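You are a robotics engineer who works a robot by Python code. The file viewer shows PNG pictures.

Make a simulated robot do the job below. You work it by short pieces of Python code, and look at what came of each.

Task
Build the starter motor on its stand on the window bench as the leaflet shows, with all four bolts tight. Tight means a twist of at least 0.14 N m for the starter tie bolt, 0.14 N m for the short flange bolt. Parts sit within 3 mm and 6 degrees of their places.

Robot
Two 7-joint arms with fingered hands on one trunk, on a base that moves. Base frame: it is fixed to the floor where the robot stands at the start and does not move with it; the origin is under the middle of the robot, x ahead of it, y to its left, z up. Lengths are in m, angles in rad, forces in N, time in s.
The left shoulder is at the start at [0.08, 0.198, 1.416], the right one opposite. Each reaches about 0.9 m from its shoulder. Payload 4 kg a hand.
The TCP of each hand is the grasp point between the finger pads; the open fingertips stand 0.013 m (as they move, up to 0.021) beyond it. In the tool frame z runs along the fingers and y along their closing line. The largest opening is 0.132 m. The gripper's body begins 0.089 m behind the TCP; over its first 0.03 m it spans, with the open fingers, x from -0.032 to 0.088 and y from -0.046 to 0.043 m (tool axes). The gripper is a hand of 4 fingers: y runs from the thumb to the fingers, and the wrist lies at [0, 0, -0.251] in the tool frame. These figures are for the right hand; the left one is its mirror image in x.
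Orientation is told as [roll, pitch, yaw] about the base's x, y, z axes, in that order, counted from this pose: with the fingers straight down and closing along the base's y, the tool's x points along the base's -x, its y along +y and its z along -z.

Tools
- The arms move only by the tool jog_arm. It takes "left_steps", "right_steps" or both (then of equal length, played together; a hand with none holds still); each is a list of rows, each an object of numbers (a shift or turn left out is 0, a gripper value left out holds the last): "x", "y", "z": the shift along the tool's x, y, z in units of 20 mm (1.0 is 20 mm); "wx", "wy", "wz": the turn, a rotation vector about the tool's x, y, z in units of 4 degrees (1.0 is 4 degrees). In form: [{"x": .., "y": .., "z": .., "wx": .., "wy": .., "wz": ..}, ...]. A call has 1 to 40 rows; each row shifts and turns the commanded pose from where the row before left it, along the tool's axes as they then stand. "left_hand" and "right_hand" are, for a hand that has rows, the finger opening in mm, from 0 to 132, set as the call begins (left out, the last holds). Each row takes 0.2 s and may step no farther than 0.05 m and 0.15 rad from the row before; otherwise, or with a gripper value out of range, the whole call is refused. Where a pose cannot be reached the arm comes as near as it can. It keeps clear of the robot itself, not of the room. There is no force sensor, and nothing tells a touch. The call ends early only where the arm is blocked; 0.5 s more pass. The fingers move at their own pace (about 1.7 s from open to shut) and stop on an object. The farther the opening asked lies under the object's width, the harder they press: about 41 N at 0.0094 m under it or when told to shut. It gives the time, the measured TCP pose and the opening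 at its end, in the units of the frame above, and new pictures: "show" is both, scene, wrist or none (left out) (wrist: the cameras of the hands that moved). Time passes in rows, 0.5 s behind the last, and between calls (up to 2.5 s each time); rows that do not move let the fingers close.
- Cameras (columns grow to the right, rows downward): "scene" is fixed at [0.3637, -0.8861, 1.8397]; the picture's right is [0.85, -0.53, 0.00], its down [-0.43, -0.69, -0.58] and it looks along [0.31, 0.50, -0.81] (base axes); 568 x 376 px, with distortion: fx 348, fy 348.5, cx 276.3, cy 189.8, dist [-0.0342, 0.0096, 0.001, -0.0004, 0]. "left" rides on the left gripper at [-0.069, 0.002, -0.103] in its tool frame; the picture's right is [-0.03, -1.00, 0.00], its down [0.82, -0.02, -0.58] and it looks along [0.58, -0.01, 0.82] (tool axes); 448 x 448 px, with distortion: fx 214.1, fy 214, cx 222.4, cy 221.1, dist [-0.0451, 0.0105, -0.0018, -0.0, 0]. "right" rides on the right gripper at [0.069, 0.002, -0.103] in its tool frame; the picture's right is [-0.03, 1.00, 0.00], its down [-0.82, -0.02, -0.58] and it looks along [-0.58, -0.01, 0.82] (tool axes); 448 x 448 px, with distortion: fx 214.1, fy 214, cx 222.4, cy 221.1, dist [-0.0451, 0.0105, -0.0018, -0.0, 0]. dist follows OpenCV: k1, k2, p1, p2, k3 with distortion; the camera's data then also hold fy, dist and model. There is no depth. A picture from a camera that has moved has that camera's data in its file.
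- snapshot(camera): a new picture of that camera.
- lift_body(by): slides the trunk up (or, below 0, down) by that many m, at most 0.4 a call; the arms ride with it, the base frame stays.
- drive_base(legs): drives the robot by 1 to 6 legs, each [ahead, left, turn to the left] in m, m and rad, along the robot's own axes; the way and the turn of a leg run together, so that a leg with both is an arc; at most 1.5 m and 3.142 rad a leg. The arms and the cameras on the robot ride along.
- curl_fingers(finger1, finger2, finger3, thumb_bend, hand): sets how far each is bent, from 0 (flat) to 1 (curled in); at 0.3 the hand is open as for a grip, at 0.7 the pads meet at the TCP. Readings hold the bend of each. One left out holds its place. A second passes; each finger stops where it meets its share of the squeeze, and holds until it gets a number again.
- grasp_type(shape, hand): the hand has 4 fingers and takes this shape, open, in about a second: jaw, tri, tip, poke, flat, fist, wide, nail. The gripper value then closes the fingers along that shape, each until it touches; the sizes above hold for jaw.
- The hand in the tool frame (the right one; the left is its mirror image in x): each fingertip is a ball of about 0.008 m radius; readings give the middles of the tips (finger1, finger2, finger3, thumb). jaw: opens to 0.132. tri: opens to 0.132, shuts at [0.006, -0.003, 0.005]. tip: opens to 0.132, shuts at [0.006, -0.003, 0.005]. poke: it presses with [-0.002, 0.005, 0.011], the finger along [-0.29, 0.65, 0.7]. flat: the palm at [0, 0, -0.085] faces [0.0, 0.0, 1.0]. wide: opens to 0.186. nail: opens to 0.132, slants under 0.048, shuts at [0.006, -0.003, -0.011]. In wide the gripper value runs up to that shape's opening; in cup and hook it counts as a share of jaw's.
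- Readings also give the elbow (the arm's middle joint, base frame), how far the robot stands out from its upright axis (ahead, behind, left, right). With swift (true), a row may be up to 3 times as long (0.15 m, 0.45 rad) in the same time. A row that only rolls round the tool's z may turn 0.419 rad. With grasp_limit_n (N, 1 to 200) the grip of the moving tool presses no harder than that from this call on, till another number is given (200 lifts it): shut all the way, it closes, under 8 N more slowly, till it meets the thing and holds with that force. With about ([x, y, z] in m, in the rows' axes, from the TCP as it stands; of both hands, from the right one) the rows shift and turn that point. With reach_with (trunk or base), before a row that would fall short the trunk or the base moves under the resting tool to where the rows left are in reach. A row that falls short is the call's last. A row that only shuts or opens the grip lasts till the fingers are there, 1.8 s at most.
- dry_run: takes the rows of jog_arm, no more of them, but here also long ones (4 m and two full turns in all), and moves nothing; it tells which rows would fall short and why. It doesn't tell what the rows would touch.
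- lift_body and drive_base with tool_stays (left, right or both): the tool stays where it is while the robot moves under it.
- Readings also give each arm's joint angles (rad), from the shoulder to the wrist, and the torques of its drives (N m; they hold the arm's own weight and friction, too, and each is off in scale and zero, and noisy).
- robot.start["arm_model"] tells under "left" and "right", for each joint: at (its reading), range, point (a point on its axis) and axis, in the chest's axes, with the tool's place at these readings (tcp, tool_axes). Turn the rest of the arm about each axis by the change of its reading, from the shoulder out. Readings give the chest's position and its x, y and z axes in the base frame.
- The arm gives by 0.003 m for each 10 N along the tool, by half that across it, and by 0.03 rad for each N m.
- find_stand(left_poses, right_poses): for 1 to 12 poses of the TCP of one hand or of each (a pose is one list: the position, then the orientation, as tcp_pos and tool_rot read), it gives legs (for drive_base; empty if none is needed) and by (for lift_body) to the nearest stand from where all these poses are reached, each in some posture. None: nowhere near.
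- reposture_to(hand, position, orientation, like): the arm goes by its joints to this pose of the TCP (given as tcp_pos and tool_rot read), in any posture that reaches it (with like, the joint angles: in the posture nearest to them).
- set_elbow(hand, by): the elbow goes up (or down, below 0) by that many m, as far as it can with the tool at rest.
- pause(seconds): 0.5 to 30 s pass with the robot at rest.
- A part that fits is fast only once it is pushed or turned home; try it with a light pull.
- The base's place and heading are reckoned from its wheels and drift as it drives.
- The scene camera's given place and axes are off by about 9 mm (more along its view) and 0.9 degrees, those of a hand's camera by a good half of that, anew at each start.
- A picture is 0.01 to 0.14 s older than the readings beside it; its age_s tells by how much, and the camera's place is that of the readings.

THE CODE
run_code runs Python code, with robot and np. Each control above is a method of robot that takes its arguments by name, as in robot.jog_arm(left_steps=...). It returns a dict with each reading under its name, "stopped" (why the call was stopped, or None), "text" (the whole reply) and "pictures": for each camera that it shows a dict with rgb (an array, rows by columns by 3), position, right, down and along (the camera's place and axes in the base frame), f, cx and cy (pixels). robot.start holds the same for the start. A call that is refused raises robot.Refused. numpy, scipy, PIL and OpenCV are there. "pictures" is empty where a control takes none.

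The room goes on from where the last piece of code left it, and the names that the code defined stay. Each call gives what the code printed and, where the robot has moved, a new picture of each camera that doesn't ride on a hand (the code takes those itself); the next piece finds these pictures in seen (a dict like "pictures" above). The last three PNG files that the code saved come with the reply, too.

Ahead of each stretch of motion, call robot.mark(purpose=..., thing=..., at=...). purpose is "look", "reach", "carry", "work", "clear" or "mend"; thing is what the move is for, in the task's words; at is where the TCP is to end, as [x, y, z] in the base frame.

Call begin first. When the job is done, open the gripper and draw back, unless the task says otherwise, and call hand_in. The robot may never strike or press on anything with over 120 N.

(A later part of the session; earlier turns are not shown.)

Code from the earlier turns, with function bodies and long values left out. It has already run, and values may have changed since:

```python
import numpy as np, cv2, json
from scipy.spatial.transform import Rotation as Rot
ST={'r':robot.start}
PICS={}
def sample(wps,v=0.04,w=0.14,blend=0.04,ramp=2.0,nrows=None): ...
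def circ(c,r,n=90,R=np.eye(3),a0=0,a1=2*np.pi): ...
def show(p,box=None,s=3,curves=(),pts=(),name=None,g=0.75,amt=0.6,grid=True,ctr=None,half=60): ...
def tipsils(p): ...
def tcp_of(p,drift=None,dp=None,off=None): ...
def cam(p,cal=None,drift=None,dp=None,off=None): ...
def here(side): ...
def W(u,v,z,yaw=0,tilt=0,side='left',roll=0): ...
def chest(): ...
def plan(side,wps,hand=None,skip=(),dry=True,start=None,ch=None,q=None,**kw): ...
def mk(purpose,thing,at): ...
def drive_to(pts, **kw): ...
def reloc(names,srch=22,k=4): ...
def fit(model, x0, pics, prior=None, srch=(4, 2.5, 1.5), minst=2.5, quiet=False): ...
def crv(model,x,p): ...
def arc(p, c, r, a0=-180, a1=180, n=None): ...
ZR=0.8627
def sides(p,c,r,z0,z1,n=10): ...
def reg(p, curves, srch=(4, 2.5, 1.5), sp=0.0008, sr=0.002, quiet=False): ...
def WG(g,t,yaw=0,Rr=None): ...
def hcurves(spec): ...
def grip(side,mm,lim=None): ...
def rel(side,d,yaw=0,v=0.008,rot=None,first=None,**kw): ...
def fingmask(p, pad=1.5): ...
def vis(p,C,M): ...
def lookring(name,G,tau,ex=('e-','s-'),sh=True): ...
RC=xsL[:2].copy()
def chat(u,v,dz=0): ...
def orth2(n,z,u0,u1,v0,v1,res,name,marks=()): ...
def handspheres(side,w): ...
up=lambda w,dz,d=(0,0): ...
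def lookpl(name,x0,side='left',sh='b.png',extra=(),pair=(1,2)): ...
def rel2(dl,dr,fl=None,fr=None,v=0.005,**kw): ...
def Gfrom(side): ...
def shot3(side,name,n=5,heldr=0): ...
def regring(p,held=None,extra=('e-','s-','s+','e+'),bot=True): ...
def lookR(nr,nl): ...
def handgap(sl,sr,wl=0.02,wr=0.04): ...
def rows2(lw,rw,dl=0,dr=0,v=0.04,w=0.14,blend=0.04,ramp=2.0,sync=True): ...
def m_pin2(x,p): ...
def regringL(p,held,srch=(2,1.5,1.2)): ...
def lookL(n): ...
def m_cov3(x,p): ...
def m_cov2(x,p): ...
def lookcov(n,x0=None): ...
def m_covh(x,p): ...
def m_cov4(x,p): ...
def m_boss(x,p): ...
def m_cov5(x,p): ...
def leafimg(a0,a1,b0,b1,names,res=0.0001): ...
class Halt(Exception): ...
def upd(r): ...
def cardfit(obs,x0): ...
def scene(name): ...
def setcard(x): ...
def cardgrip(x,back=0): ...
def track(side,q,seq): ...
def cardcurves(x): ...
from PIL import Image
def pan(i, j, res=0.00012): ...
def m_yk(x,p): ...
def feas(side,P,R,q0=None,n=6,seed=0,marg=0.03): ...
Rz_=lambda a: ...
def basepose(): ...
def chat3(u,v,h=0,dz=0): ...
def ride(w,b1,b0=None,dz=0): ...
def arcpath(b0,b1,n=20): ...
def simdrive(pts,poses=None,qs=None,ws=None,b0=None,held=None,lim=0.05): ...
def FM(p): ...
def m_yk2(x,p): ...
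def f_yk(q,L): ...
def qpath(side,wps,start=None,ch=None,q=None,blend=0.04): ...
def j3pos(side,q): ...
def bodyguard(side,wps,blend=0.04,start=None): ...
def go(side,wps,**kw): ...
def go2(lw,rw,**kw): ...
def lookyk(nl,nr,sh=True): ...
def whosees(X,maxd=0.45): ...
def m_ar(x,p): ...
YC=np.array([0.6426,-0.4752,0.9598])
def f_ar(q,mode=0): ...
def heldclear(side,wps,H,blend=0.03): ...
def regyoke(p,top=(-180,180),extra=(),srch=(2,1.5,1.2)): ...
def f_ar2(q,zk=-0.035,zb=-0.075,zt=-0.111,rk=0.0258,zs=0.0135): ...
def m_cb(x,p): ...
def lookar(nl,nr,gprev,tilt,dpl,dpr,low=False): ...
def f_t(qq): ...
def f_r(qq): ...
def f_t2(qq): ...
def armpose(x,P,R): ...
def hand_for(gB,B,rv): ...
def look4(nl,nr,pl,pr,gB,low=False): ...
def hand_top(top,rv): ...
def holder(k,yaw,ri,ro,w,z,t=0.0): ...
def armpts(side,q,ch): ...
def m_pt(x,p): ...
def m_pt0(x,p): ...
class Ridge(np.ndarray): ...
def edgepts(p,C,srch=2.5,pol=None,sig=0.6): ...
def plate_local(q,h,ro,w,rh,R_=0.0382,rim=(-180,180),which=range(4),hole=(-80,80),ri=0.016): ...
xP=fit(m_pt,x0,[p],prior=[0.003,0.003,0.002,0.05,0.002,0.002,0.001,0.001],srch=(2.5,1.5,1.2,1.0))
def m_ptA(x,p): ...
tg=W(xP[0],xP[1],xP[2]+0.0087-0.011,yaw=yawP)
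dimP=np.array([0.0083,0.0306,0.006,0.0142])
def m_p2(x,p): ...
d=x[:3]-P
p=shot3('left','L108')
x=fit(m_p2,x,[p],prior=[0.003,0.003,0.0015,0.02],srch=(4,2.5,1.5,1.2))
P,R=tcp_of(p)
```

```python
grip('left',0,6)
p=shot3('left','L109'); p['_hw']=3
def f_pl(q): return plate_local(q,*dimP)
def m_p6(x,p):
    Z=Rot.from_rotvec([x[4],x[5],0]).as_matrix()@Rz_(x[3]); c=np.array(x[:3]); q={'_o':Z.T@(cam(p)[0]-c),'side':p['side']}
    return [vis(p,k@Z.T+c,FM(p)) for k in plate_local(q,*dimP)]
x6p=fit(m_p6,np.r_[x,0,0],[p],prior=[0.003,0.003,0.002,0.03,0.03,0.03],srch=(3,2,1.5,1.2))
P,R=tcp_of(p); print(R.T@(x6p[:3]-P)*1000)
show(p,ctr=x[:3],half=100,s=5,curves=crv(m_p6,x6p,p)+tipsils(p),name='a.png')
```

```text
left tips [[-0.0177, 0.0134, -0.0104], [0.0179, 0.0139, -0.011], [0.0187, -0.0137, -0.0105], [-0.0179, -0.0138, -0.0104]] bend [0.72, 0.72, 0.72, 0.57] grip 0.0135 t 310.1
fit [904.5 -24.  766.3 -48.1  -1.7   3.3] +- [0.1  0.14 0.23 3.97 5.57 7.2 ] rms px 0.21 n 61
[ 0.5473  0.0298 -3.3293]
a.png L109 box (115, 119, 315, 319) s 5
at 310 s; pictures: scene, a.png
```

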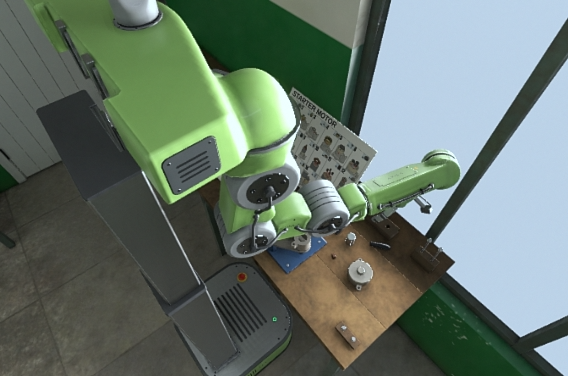

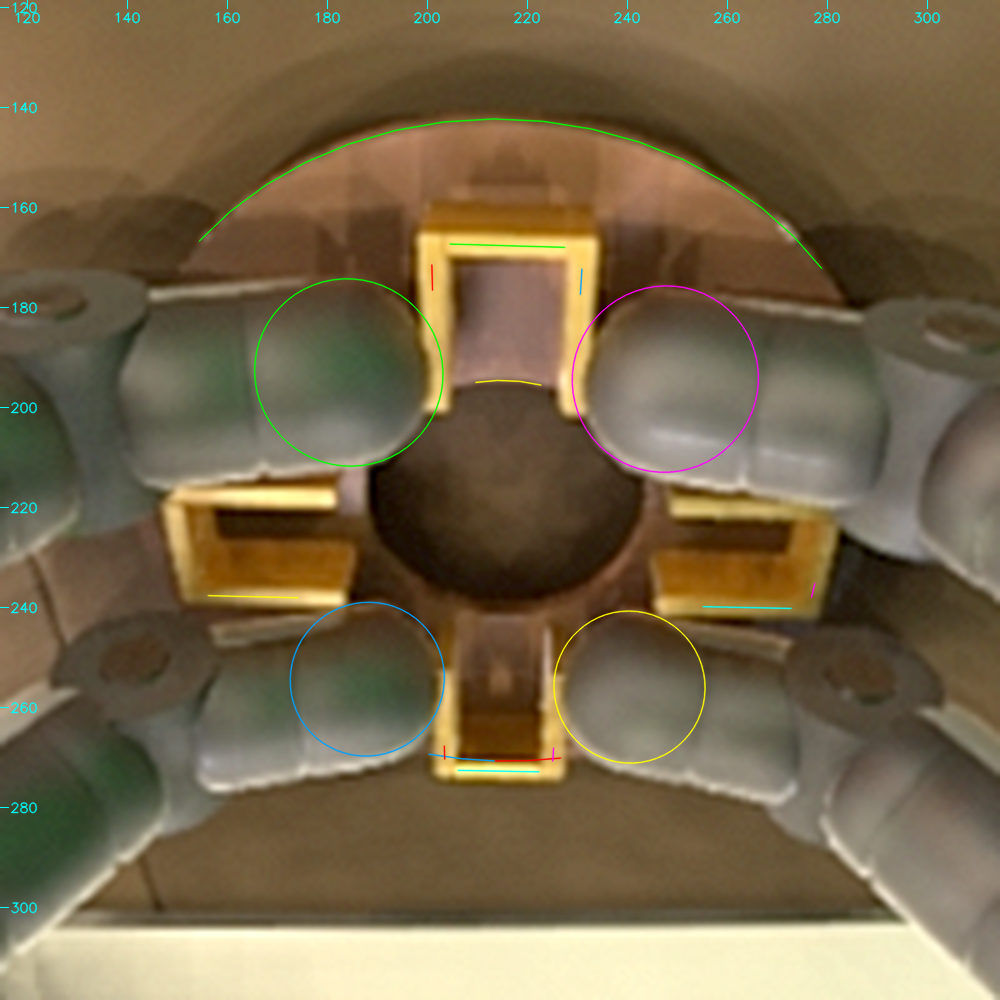

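```python
gP=(R.T@(x6p[:3]-P),R.T@Rz_(x6p[3]))
hl=here('left')
tgP=W(YC[0],YC[1],1.012,yaw=-135)
lw=[W(0.903,-0.022,0.95,yaw=-92),W(0.885,-0.04,1.03,yaw=-93),W(0.83,-0.20,1.03,yaw=-105),W(0.68,-0.43,1.02,yaw=-132),tgP]
plan('left',lw,hand=14,blend=0.03,skip=('bench',)); print(min(j3pos('left',q)[0] for q in qpath('left',lw)))
HP=np.array([[0.034*np.cos(a),0.034*np.sin(a),-0.001,0.0045] for a in np.arange(0,6.28,0.39)])
heldclear('left',lw,HP)
A=sample([hl]+lw); print(handgap(A,[here('right')]*len(A),0.014,0.09).min())
mk('carry','brush plate',[YC[0],YC[1],0.96])
rel('left',[0,0,0.016],v=0.008)
def lookP(name,hw=3):
    p=shot3('left',name); p['_hw']=hw; P,R=tcp_of(p); Rr=R@gP[1]; yw=np.arctan2(Rr[1,0],Rr[0,0]); rv=Rot.from_matrix(Rr@Rz_(-yw)).as_rotvec()
    x=fit(m_p6,np.r_[P+R@gP[0],yw,rv[:2]],[p],prior=[0.002,0.002,0.002,0.03,0.04,0.04],srch=(3,2,1.5,1.2))
    Z=Rot.from_rotvec([x[4],x[5],0]).as_matrix()@Rz_(x[3]); g=(R.T@(x[:3]-P),R.T@Z); print('in tool',g[0]*1000,'normal',g[1][:,2],p['tips'].tolist())
    show(p,ctr=x[:3],half=100,s=5,curves=crv(m_p6,x,p),name='a.png'); return x,g,p
x,g,p=lookP('L110')
```

```text
left 22 rows; every row is in reach | close: {('hand', 'leaflet'): (0.029, 0), ('arm', 'card'): (0.017, 0), ('hand', 'comm'): (0.019, 75)} of 77 | ik 0.0003 [-0.94 -0.58  1.18  1.42  1.98  2.71 -1.  ]
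-0.0188161950452705
held clear {'bench': (0.004, 0), 'leaflet': (0.039, 27), 'comm': (0.014, 149)}
0.153
left 5 rows; at [ 0.906 -0.024  0.779] err mm [ 1.5 -0.6  0.1] deg [-0.03 -0.03  0.03] grip 0.0117 q [0.401, 0.538, 0.138, 0.541, 2.73, 1.44, -0.864] t 311.5
fit [906.5 -23.9 784.  -75.7  15.4   1.4] +- [ 0.15  0.19  0.34  4.63  6.78 11.48] rms px 0.28 n 48
in tool [-0.072  -0.4605 -4.9635] normal [ 0.0169 -0.0023 -0.9999] [[-0.0182, 0.0119, -0.0118], [0.0184, 0.0129, -0.0129], [0.0176, -0.0129, -0.0112], [-0.0179, -0.0137, -0.0119]]
a.png L110 box (116, 120, 316, 320) s 5
at 311 s; pictures: scene, a.png
```

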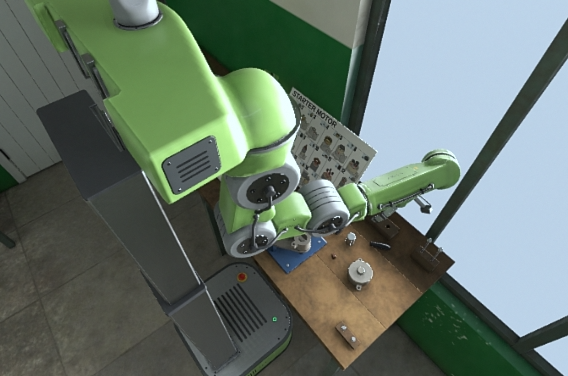

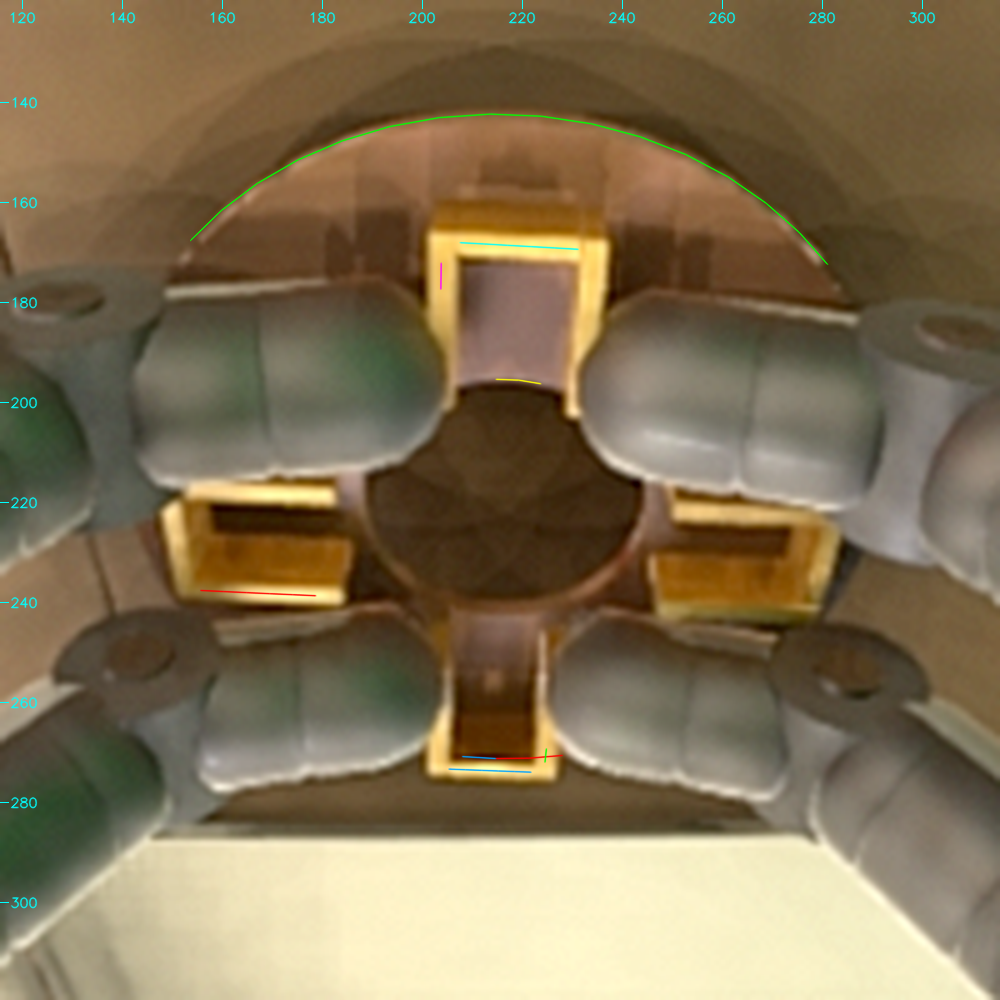

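```python
gP=g
hl=here('left')
yP=np.degrees(np.arctan2(gP[1][1,0],gP[1][0,0])); print('plate yaw in tool',yP)
tgP=WG(gP,[YC[0],YC[1],1.0135],yaw=-45); print(tgP, np.degrees(np.arctan2(tgP[1][1,0],tgP[1][0,0])))
lw=[W(0.904,-0.022,0.95,yaw=-92),W(0.885,-0.04,1.03,yaw=-93),W(0.84,-0.22,1.03,yaw=-105),W(0.765,-0.44,1.02,yaw=-125),up(tgP,0.006,(0.02,0.003)),tgP]
plan('left',lw,hand=14,blend=0.03,skip=('bench',)); print(min(j3pos('left',q)[0] for q in qpath('left',lw,blend=0.03)))
heldclear('left',lw,HP)
A=sample([hl]+lw); print(handgap(A,[here('right')]*len(A),0.014,0.09).min())
```

```text
plate yaw in tool -88.36150824542266
(array([ 0.6422, -0.475 ,  1.0085]), array([[-0.6865, -0.7271, -0.01  ],
       [-0.7269,  0.6866, -0.0138],
       [ 0.0169, -0.0023, -0.9999]])) -133.36128033273107
left 22 rows; every row is in reach | close: {('arm', 'card'): (0.02, 0), ('hand', 'comm'): (0.016, 78)} of 79 | ik 0.0003 [-0.93 -0.57  1.15  1.44  2.01  2.7  -0.97]
0.011893217988693229
held clear {'bench': (0.02, 0), 'leaflet': (0.039, 24), 'comm': (0.013, 153)}
0.137
at 311 s; pictures: scene
```

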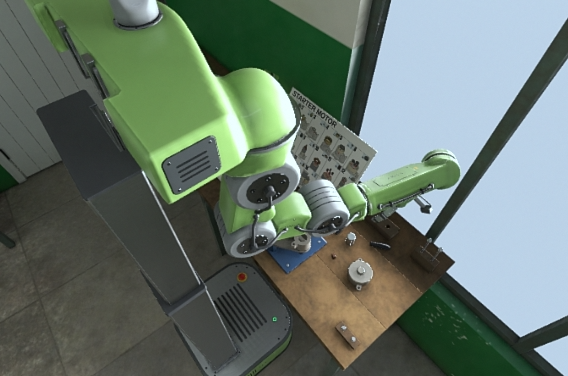

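```python
go('left',lw,v=0.042,blend=0.03,ramp=2.5)
```

```text
left 22 rows; at [ 0.6395 -0.4754  1.0076] err mm [-2.7 -0.4 -0.9] deg [ 0.05  0.09 -0.18] grip 0.012 q [-0.925, -0.578, 1.119, 1.454, 2.058, 2.644, -0.927] t 316.9
at 317 s; pictures: scene
```

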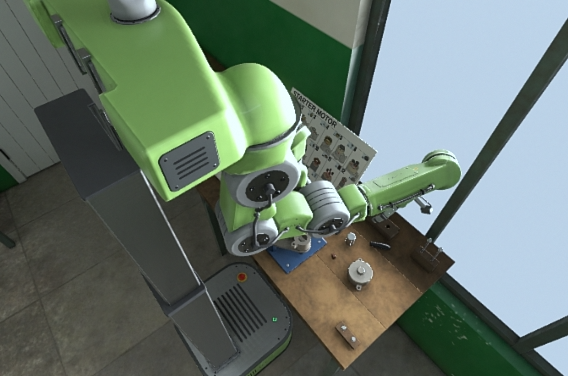

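```python
x,g,p=lookP('L111'); q_=shot3('right','R78'); q_['dp']=PICS['R77']['dp'].copy()
AT=np.array([0.6427,-0.4750,0.9828])
cv=[circ(YC,0.0382),circ([*RC[:2],0.8914],0.0382),circ(AT,0.0132),circ(AT+[0,0,0.0135],0.005)]
show(p,box=(110,70,330,290),s=4.5,curves=cv+crv(m_p6,x,p),name='a.png')
show(q_,ctr=AT,half=70,s=7,curves=cv+[circ(x[:3],0.0382)],name='b.png')
```

```text
fit [ 640.  -476.4 1011.4 -792.   -17.    45.4] +- [0.15 0.15 0.26 5.02 7.4  7.78] rms px 0.33 n 55
in tool [ 0.4312 -1.0786 -3.7455] normal [-0.0263 -0.0216 -0.9994] [[-0.0182, 0.0119, -0.0118], [0.0184, 0.0129, -0.0129], [0.0181, -0.0126, -0.0121], [-0.0179, -0.0137, -0.0119]]
a.png L111 box (117, 119, 317, 319) s 5
a.png L111 box (110, 70, 330, 290) s 4.5
b.png R78 box (267, 223, 407, 363) s 7
at 317 s; pictures: a.png, b.png
```

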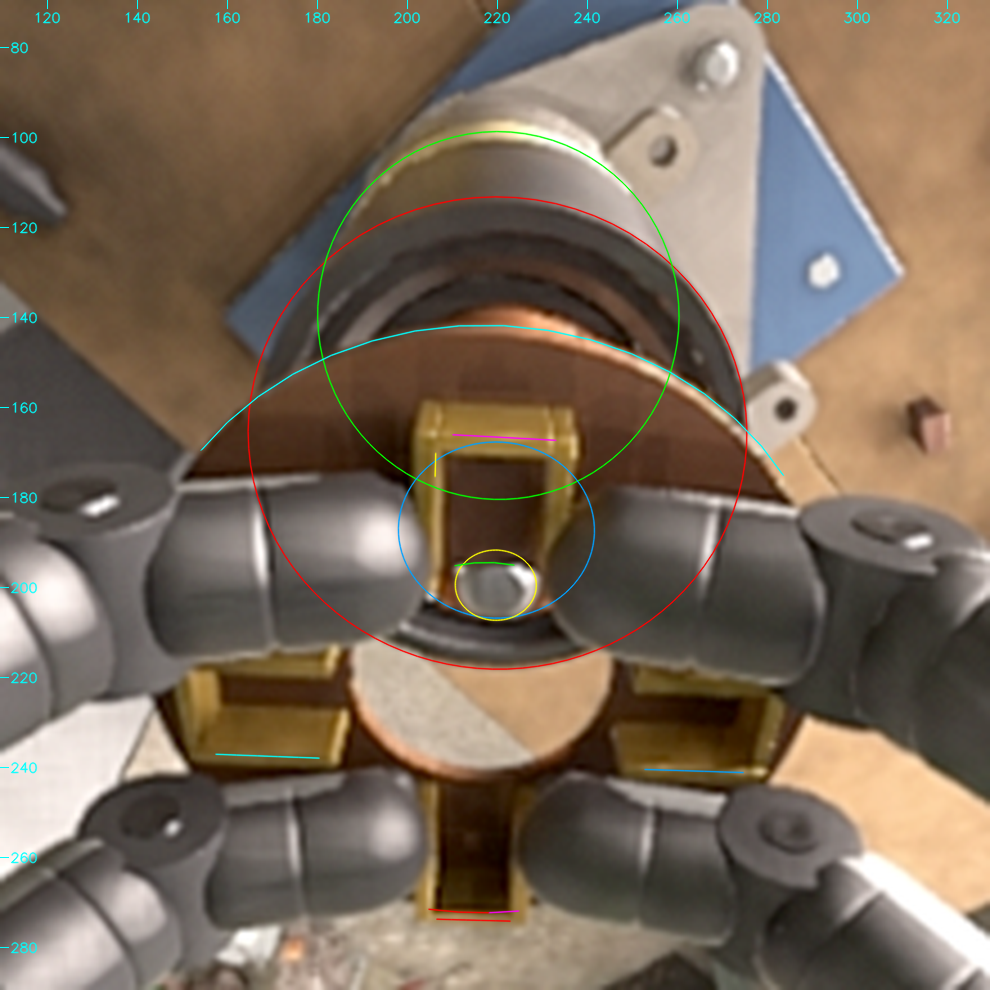

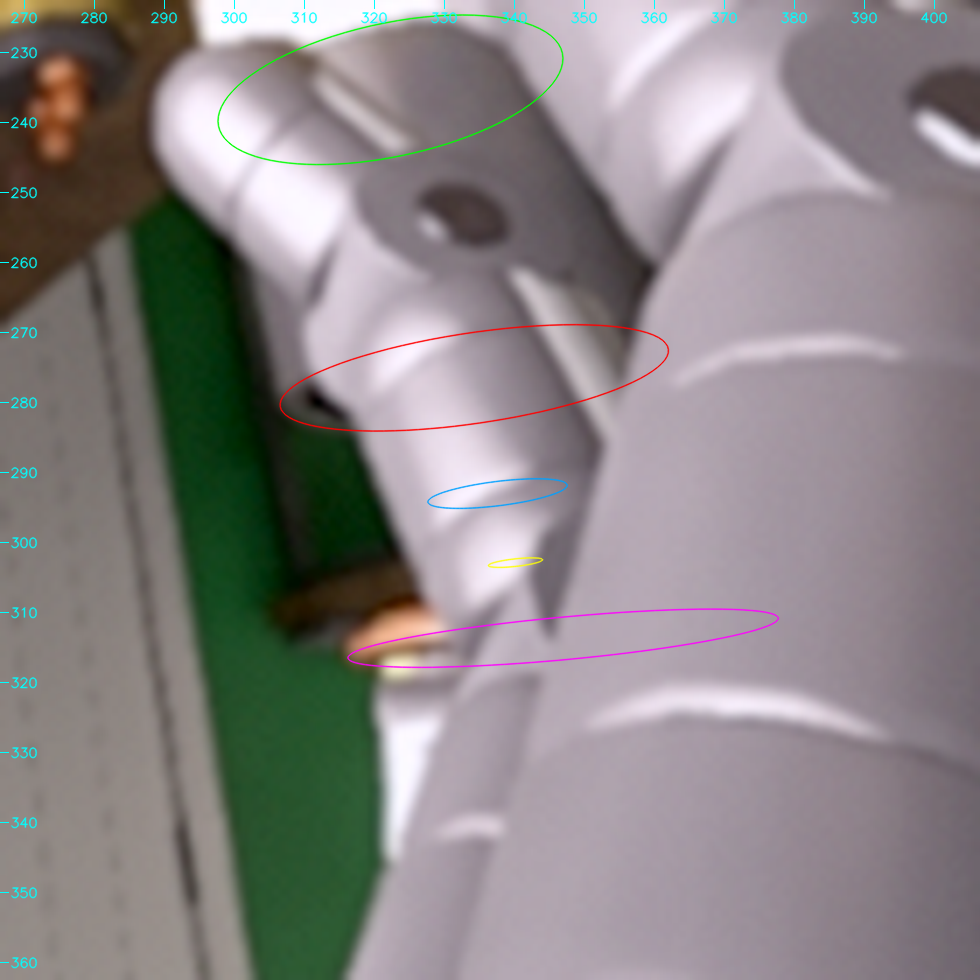

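```python
def regtop(p,extra=(),top=(-70,70)):
    cs=[arc(p,YC,0.0382,*top),arc(p,[*RC[:2],0.8914],0.0382,-45,45)]+hcurves(['e+','s+'])+list(extra)
    reg(p,cs,srch=(2,1.5,1.2),sp=0.0012); return cs
cs=regtop(p,[arc(p,AT+[0,0,0.013],0.005,70,290,14)])
def m_p7(x,p):
    Z=Rot.from_rotvec([x[4],x[5],0]).as_matrix()@Rz_(x[3]); c=np.array(x[:3]); q={'_o':Z.T@(cam(p)[0]-c),'side':p['side']}
    C=[arc(q,[0,0,0],0.0382,-62,62,40),arc(q,[0,0,-0.0002],0.0142,-25,25,8),arc(q,[0,0,0],0.0146,125,235,16)]
    for k in range(4): C+=holder(k,0,0.016,0.0316,0.007,0.0083)[1:2]+holder(k,0,0.016,0.0296,0.005,0.0083)[1:2]
    return [vis(p,k@Z.T+c,FM(p)) for k in C]
P,R=tcp_of(p); x0=np.r_[P+R@[0.0002,-0.0006,-0.004],x[3],0,0]
x=fit(m_p7,x0,[p],prior=[0.002,0.002,0.002,0.01,0.02,0.02],srch=(2,1.5,1.2))
print('in tool',R.T@(x[:3]-P)*1000,'offset',(x[:3]-[*AT[:2],0.9628])*1000)
p0=PICS['L110']; P0,R0=tcp_of(p0); y=fit(m_p7,np.r_[P0+R0@gP[0],-0.0757,0,0],[p0],prior=[0.002,0.002,0.002,0.01,0.02,0.02],srch=(2,1.5,1.2)); print('L110 in tool',R0.T@(y[:3]-P0)*1000)
show(p,box=(110,70,330,290),s=4.5,curves=cs+crv(m_p7,x,p),name='a.png')
```

```text
reg L111 [ 0.2  0.7  0.6 -0.5  0.7 -0.7] rms px 0.4 83
fit [ 640.4 -474.7 1013.4 -791.1   18.8   20.8] +- [ 0.13  0.15  0.25  9.2  10.01 10.6 ] rms px 0.36 n 70
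in tool [-0.4011 -0.4918 -5.2377] offset [-2.2678  0.2864 50.6391]
fit [906.5 -23.8 784.2 -74.9  17.1  -2.4] +- [ 0.12  0.14  0.25  9.44  5.41 12.72] rms px 0.27 n 72
L110 in tool [-0.1496 -0.5341 -5.1769]
a.png L111 box (110, 70, 330, 290) s 4.5
at 317 s; pictures: a.png
```

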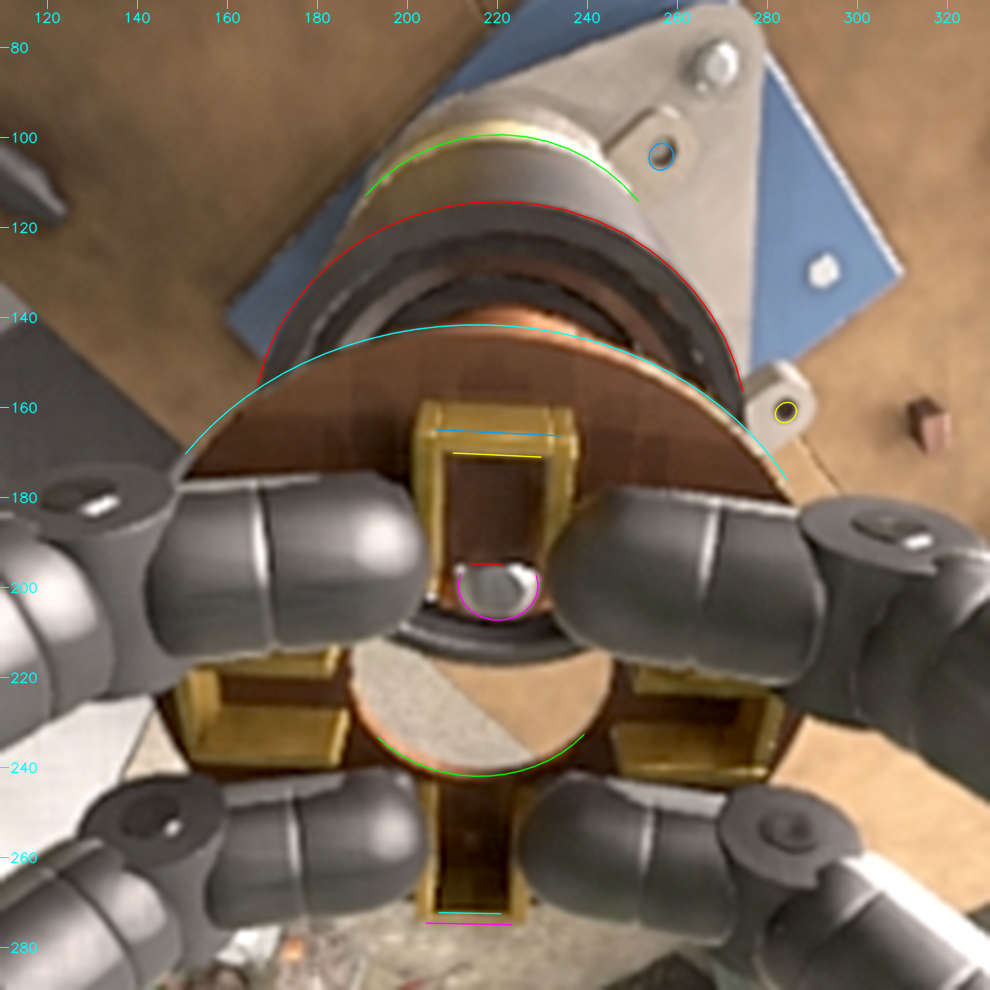

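```python
gP=(R.T@(x[:3]-P),gP[1])
rel('left',[0.0021,-0.0003,-0.021],first=[0.0021,-0.0003,-0.006],v=0.008)
```

```text
left 5 rows; at [ 0.6415 -0.4751  0.9863] err mm [-0.3 -0.1 -0.9] deg [ 0.15 -0.03  0.07] grip 0.0113 q [-0.922, -0.555, 1.052, 1.452, 2.147, 2.536, -0.843] t 318.9
at 319 s; pictures: scene
```

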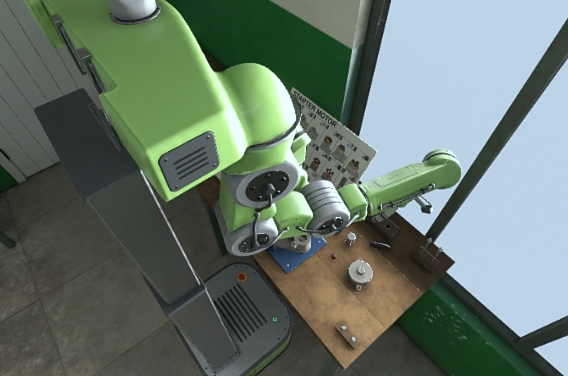

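```python
def lookP2(name,prev,top=(-50,50),fr=(-130,130)):
    p=shot3('left',name); p['dp']=PICS[prev]['dp'].copy(); P,R=tcp_of(p)
    cs=regtop(p,[arc(p,AT+[0,0,0.013],0.005,-180,180,24)],top)
    P,R=tcp_of(p); Rr=R@gP[1]; x0=np.r_[P+R@gP[0],np.arctan2(Rr[1,0],Rr[0,0]),0,0]
    def m(x,p):
        C=m_p7(x,p); return [C[0]]+C[3:]
    x=fit(m,x0,[p],prior=[0.002,0.002,0.002,0.01,0.015,0.015],srch=(2,1.5,1.2))
    print('in tool',R.T@(x[:3]-P)*1000,'offset',(x[:3]-[*AT[:2],0.9628])*1000,'by grip',(x0[:3]-[*AT[:2],0.9628])*1000,ST['r']['left_joint torques'],p['tips'].tolist())
    show(p,box=(110,80,330,290),s=4.5,curves=cs+crv(m,x,p)+[circ(AT,0.0132)],name='a.png'); return x
x=lookP2('L112','L111')
```

```text
reg L112 [-0.1  0.2  1.4 -0.1  0.1 -0.8] rms px 0.39 85
fit [ 642.3 -475.2  992.7 -788.7    0.1   10.5] +- [0.14 0.16 0.27 9.41 9.99 9.74] rms px 0.32 n 53
in tool [-0.333  -0.8582 -4.988 ] offset [-0.3899 -0.1876 29.8914] by grip [-0.6055  0.1168 30.1404] [0.17, 7.13, 11.52, 4.66, 0.04, -0.17, 0.1] [[-0.0187, 0.0124, -0.0109], [0.0184, 0.0129, -0.0129], [0.0181, -0.0126, -0.0121], [-0.0179, -0.0137, -0.0119]]
a.png L112 box (110, 80, 330, 290) s 4.5
at 319 s; pictures: a.png
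```

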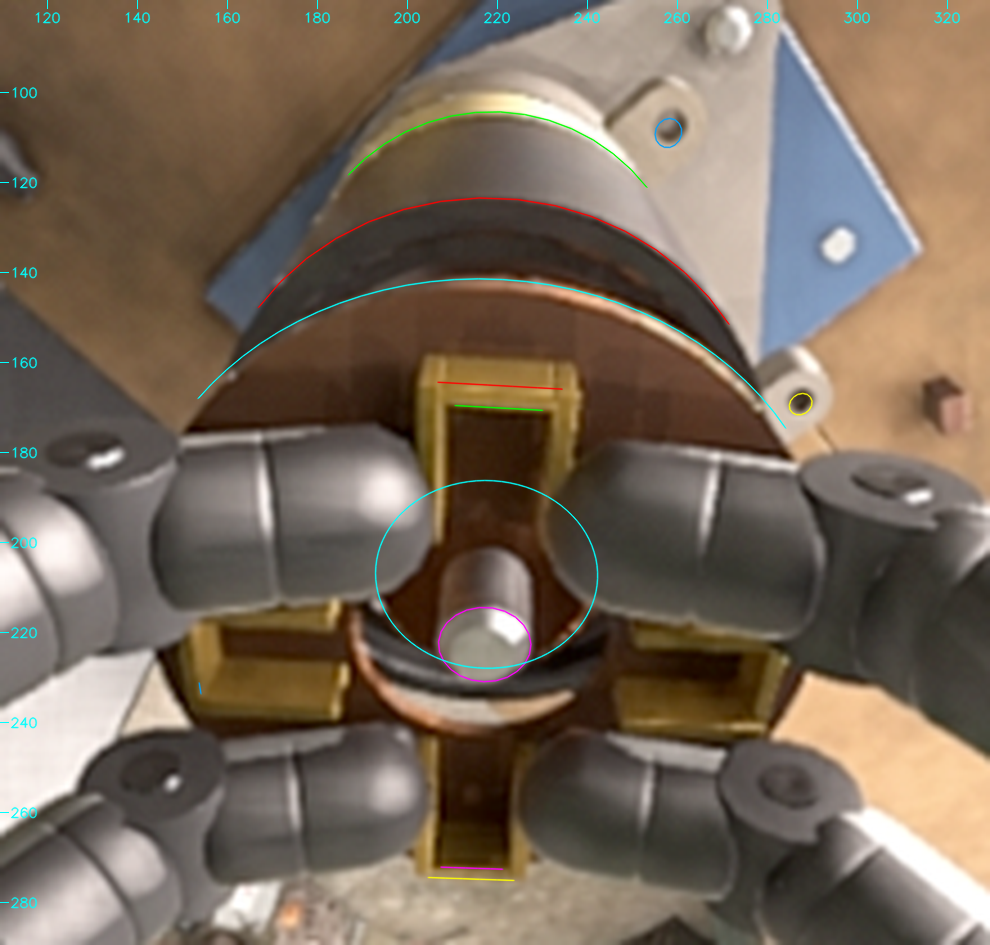

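```python
rel('left',[0.0004,0.0,-0.024],first=[0.0004,0,-0.002],v=0.006)
```

```text
left 7 rows; at [ 0.6427 -0.4758  0.963 ] err mm [ 0.9 -0.9 -0.7] deg [-0.04  0.    0.06] grip 0.0113 q [-0.918, -0.517, 0.951, 1.466, 2.218, 2.442, -0.777] t 320.4
at 320 s; pictures: scene
```

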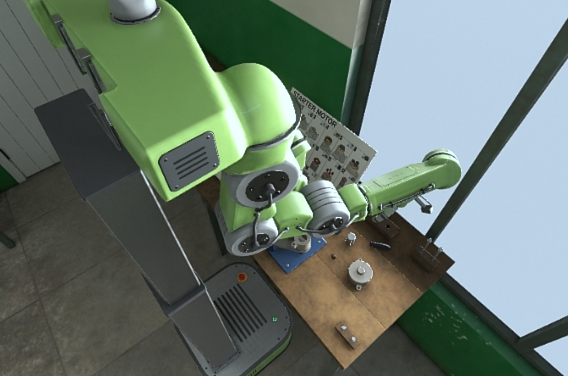

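```python
x=lookP2('L113','L112',top=(-30,30))
```

```text
reg L113 [ 0.1  0.9  0.9  0.5 -0.1 -0.4] rms px 0.42 75
fit [ 643.8 -474.8  969.3 -788.4    5.1    2.9] +- [0.14 0.14 0.27 9.58 9.88 9.87] rms px 0.38 n 55
in tool [-0.544  -0.5891 -5.3768] offset [1.1031 0.2103 6.4513] by grip [0.9326 0.1721 6.3146] [0.37, 7.04, 11.37, 4.95, 0.11, -0.18, 0.07] [[-0.0187, 0.0124, -0.0109], [0.0184, 0.0129, -0.0129], [0.0181, -0.0126, -0.0121], [-0.0179, -0.0137, -0.0119]]
a.png L113 box (110, 80, 330, 290) s 4.5
at 320 s; pictures: a.png
```

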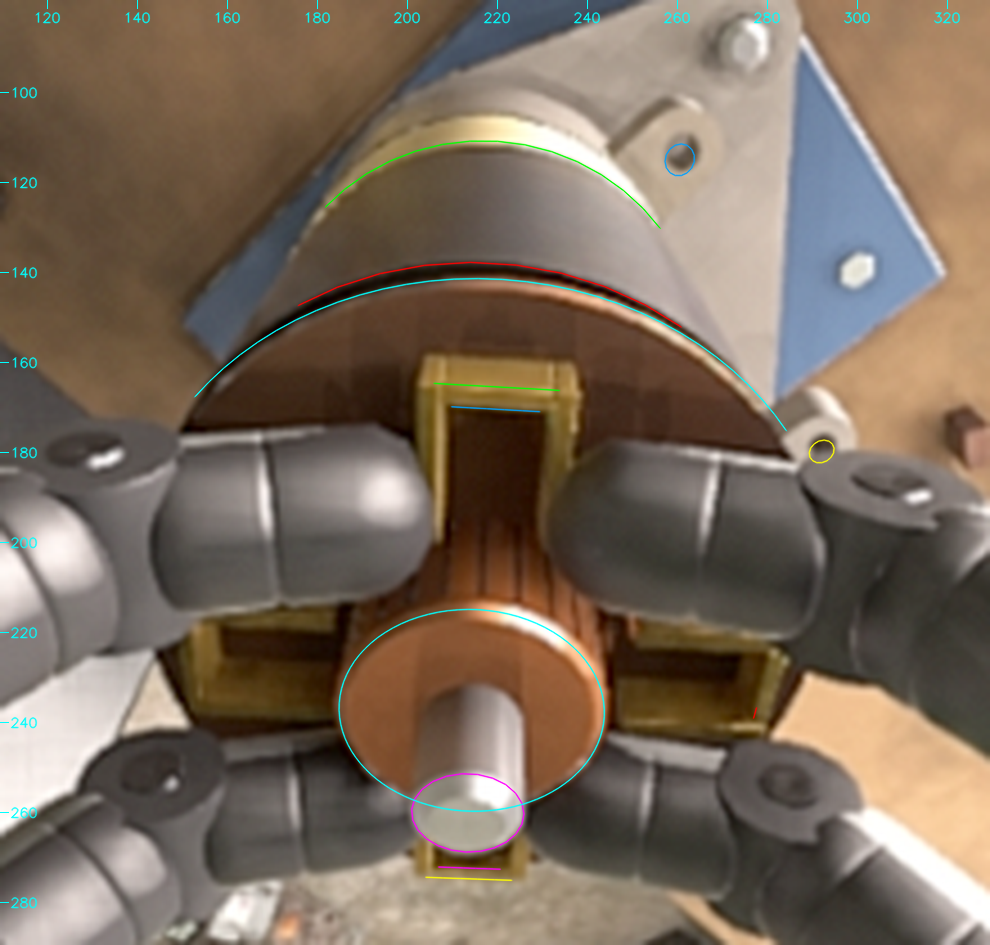

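```python
rel('left',[-0.0009,-0.0003,-0.0078],first=[-0.0009,-0.0003,-0.001],v=0.0025)
```

```text
left 6 rows; at [ 0.6431 -0.4753  0.9583] err mm [ 1.1 -0.2  2.2] deg [-0.3  -0.2  -0.09] grip 0.012 q [-0.918, -0.506, 0.927, 1.473, 2.239, 2.412, -0.756] t 321.8
at 322 s; pictures: scene
```

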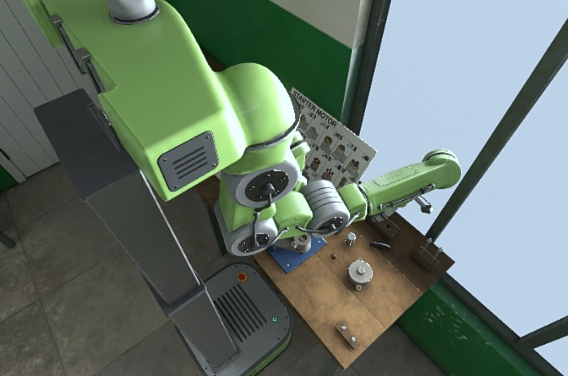

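```python
def regtop(p,extra=(),top=(-70,70)):
    cs=([arc(p,YC,0.0382,*top)] if top else [])+[arc(p,[*RC[:2],0.8914],0.0382,-45,45),arc(p,[*RC[:2],ZR],0.0382,-35,35)]+hcurves(['s+'])+list(extra)
    reg(p,cs,srch=(2,1.5,1.2),sp=0.0012); return cs
x=lookP2('L114','L113',top=None)
```

```text
reg L114 [ 0.   0.4  1.1  0.1 -0.3 -0.3] rms px 0.42 63
fit [ 643.7 -475.1  964.2 -790.1    3.1   -6.5] +- [0.13 0.15 0.3  9.55 9.99 9.74] rms px 0.35 n 54
in tool [-0.1584 -0.5554 -4.8628] offset [ 1.0319 -0.0924  1.3741] by grip [1.1563 0.1331 1.7444] [0.38, 4.87, 8.37, 2.92, 0.02, -0.33, 0.08] [[-0.0181, 0.0122, -0.0118], [0.0184, 0.0129, -0.0129], [0.0184, -0.0125, -0.0114], [-0.0179, -0.0137, -0.0119]]
a.png L114 box (110, 80, 330, 290) s 4.5
at 322 s; pictures: a.png
```

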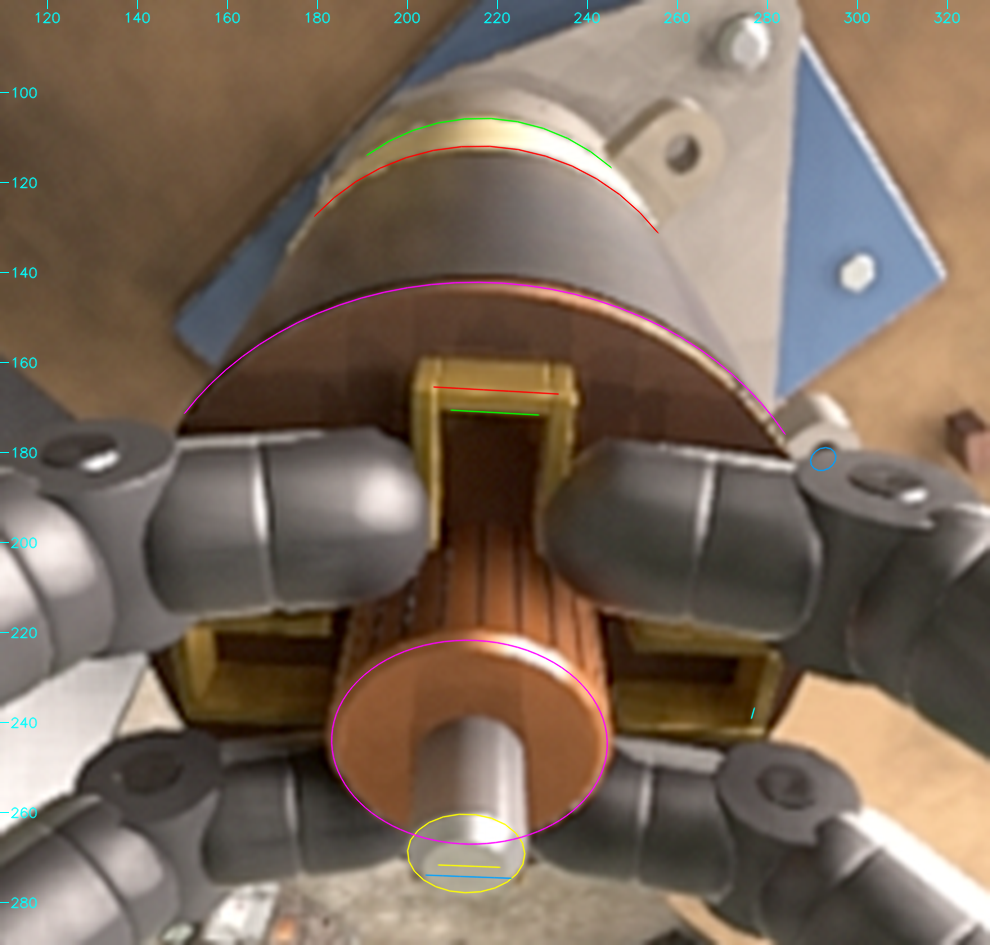

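```python
mk('clear','brush plate',[0.50,-0.44,1.0])
grip('left',30)
p=shot3('left','L115'); p['dp']=PICS['L114']['dp'].copy()
hl=here('left')
lw=[up(hl,0.042),W(0.69,-0.44,1.005,yaw=-110)]
ql=plan('left',lw,hand=30,blend=0.015)
bE=np.array([0.22,-0.40,0])
simdrive([bE],{'left':lw[-1]},{'left':ql},{'left':0.03})
lw=[up(hl,0.048)]
ql=plan('left',lw,hand=30,blend=0.015)
simdrive([bE],{'left':lw[-1]},{'left':ql},{'left':0.03})
```

```text
left tips [[-0.0182, 0.025, -0.0121], [0.0175, 0.0252, -0.0118], [0.0179, -0.0247, -0.0112], [-0.0193, -0.0243, -0.0111]] bend [0.64, 0.64, 0.64, 0.5] grip 0.0364 t 323.5
left 6 rows; every row is in reach | close: {('hand', 'motor'): (0.008, 0), ('hand', 'comm'): (0.006, 2)} of 10 | ik 0.0002 [-0.75 -0.53  1.09  1.44  2.04  2.64 -0.7 ]
drive clear: {('left', 'motor'): (0.045, 12), ('left', 'comm'): (0.011, 7)} of 20
left 3 rows; every row is in reach | close: {('hand', 'motor'): (0.008, 0), ('hand', 'comm'): (0.006, 2)} of 5 | ik 0.0002 [-0.92 -0.58  1.13  1.43  2.09  2.61 -0.9 ]
drive clear: {('left', 'motor'): (0.047, 9), ('left', 'comm'): (0.013, 5)} of 20
at 323 s; pictures: scene
```

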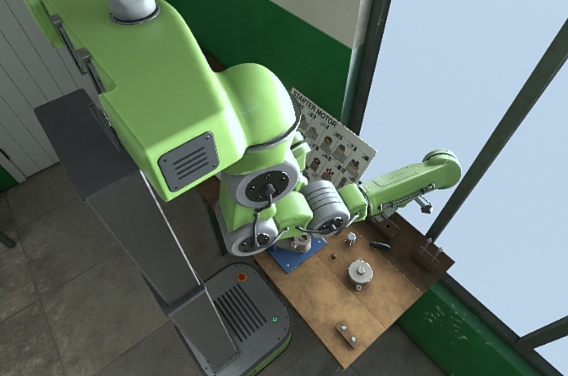

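```python
lw=[up(hl,0.056)]
ql=plan('left',lw,hand=30,blend=0.015)
go('left',lw,v=0.025)
p=shot3('left','L116'); p['dp']=PICS['L114']['dp'].copy()
bb=simdrive([bE])
if min([v[0] for v in bb.values()]+[1])>0.015:
    mk('reach','brush',[0.587,-0.171,0.778])
    drive_to([tuple(bE)])
    p=shot3('left','L117'); q_=shot3('right','R79'); reloc(['L117','R79'],srch=10)
    print(basepose(),here('left')[0],here('right')[0],chest()[0])
    PT=np.array([YC[0],YC[1],0.9635])
    show(q_,s=2.2,name='a.png',curves=[circ(PT,0.0382)])
    show(PICS['L116'],ctr=PT,half=80,s=6,name='b.png',curves=[circ(PT,0.0382)])
```

```text
left 4 rows; every row is in reach | close: {('hand', 'motor'): (0.008, 0), ('hand', 'comm'): (0.006, 2)} of 6 | ik 0.0002 [-0.92 -0.59  1.17  1.41  2.06  2.64 -0.93]
left 5 rows; at [ 0.641  -0.4759  1.0115] err mm [-1.9  0.9 -3.5] deg [0.02 0.24 0.03] grip 0.0294 q [-0.925, -0.595, 1.162, 1.424, 2.07, 2.63, -0.918] t 324.8
drive clear: {('left', 'comm'): (0.018, 2)} of 20
stand 11 chest [ 0.2171 -0.4024  1.4324] heading 0.111
L117 [('R1', 47, [0.5, -0.4]), ('L35', 15, [0.8, -0.9]), ('L94', 13, [0.1, -0.1]), ('L1', 29, [0.4, -0.2])]
R79 [('R3', 95, [1.3, 0.3]), ('R1', 87, [1.3, 0.4]), ('R77', 96, [1.3, 0.3]), ('R9', 38, [1.3, 0.2])]
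L117 [('R1', 40, [-0.1, 0.1]), ('L35', 13, [0.3, -0.4]), ('L94', 9, [-0.3, 0.6]), ('L1', 29, [-0.2, -0.0])]
R79 [('R1', 92, [0.0, 0.0]), ('R3', 94, [0.1, 0.0]), ('R77', 103, [0.0, -0.0]), ('R9', 44, [0.0, 0.0])]
drift 11 [4.1 1.6 4.8]
L117 [-0.4 -0.   0.7  0.   0.7  0.9]
R79 [ 0.4  0.   0.1  2.  -0.4 -1.4]
[ 0.2178 -0.4004  0.0008] [ 0.4881 -0.4645  1.0131] [ 0.6958 -0.6368  0.9895] [ 0.2181 -0.4023  1.4324]
a.png R79 box (0, 0, 448, 448) s 2.2
b.png L116 box (138, 94, 298, 254) s 6
at 327 s; pictures: scene, a.png, b.png
```

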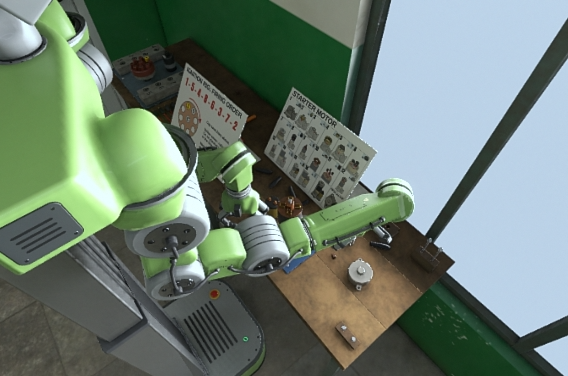

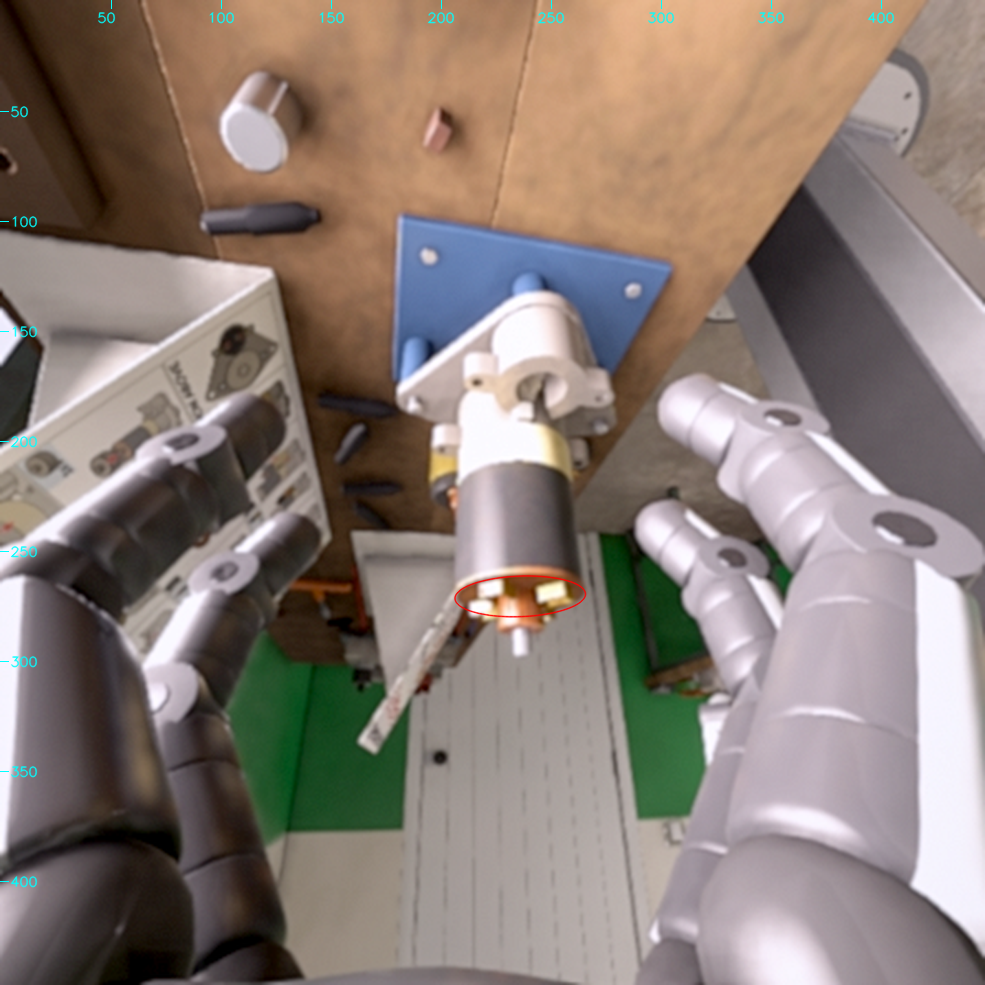

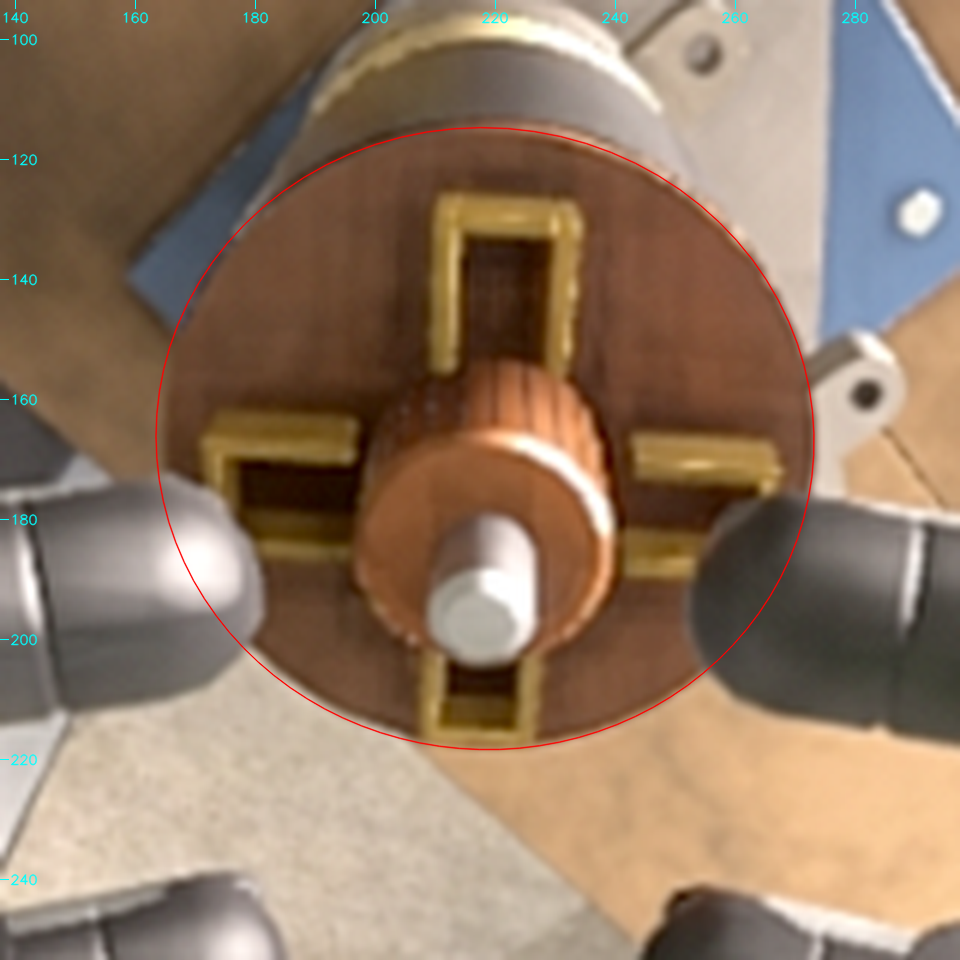

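```python
q_=PICS['R79']; dq=q_['dp'].copy()
cs=[arc(q_,[*RC[:2],0.8914],0.0382,-60,60)]+sides(q_,YC,0.0382,0.897,0.955,14)+sides(q_,AT,0.005,0.985,0.994,5)+[arc(q_,AT+[0,0,0.0135],0.005,120,240,6)]
reg(q_,cs,srch=(3,2,1.5),sp=0.0015)
a=show(q_,ctr=PT,half=40,s=11,g=1.0); b=show(q_,ctr=PT,half=40,s=11,g=1.0,curves=[circ(YC,0.0382),circ(PT,0.0382),circ(AT,0.0132)])
Image.fromarray(np.hstack([a,b])).save('a.png'); q_['dp']=dq
for nm,X in (('b1',[0.533,0.073,0.77]),('b2',[0.5872,-0.1529,0.77]),('b3',[0.72,-0.63,0.77]),('b4',[0.955,0.288,0.77])):
    print(nm,[(o[0],float(o[2])) for o in whosees(np.array(X),0.42) if o[4]==0])
```

```text
reg R79 [ 0.6 -1.   1.4  0.2  0.2 -0. ] rms px 0.38 63
b1 [('L3', 0.33), ('L4', 0.2), ('L44', 0.36), ('L45', 0.36), ('L46', 0.36), ('L52', 0.42), ('R29', 0.28), ('L53', 0.39), ('L76', 0.26), ('R49', 0.29), ('L77', 0.26), ('L78', 0.26), ('R53', 0.41), ('L84', 0.35), ('L85', 0.38)]
b2 [('L2', 0.3), ('L3', 0.32), ('L4', 0.23), ('L19', 0.14), ('L37', 0.16), ('L39', 0.14), ('L40', 0.14), ('L41', 0.14), ('L42', 0.15), ('L74', 0.3), ('L75', 0.26), ('R47', 0.32), ('R51', 0.21), ('R52', 0.33), ('R53', 0.32), ('L84', 0.33), ('L85', 0.32)]
b3 [('R1', 0.38), ('R3', 0.37), ('R4', 0.38), ('R5', 0.38), ('L18', 0.36), ('R6', 0.38), ('R7', 0.38), ('R8', 0.38), ('R9', 0.29), ('R10', 0.26), ('R14', 0.28), ('R18', 0.31), ('R19', 0.4), ('R20', 0.38), ('R24', 0.28), ('L35', 0.32), ('R25', 0.28), ('R26', 0.28), ('R27', 0.28), ('R28', 0.28), ('R33', 0.35), ('R34', 0.28), ('R35', 0.27), ('R36', 0.27), ('R37', 0.26), ('R38', 0.27), ('R39', 0.27), ('L63', 0.33), ('R40', 0.28), ('L66', 0.32), ('R41', 0.28), ('R42', 0.29), ('R43', 0.28), ('R44', 0.28), ('R45', 0.28), ('R54', 0.3), ('R55', 0.3), ('R56', 0.31), ('R57', 0.31), ('R58', 0.31), ('R59', 0.31), ('R60', 0.31),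 ('R65', 0.32), ('R66', 0.34), ('R73', 0.4), ('R74', 0.38), ('R75', 0.38), ('R77', 0.33), ('L111', 0.39), ('R78', 0.33), ('L112', 0.37), ('L113', 0.35), ('L114', 0.35), ('L116', 0.39), ('R79', 0.3)]
b4 [('L81', 0.27)]
at 327 s; pictures: a.png
```

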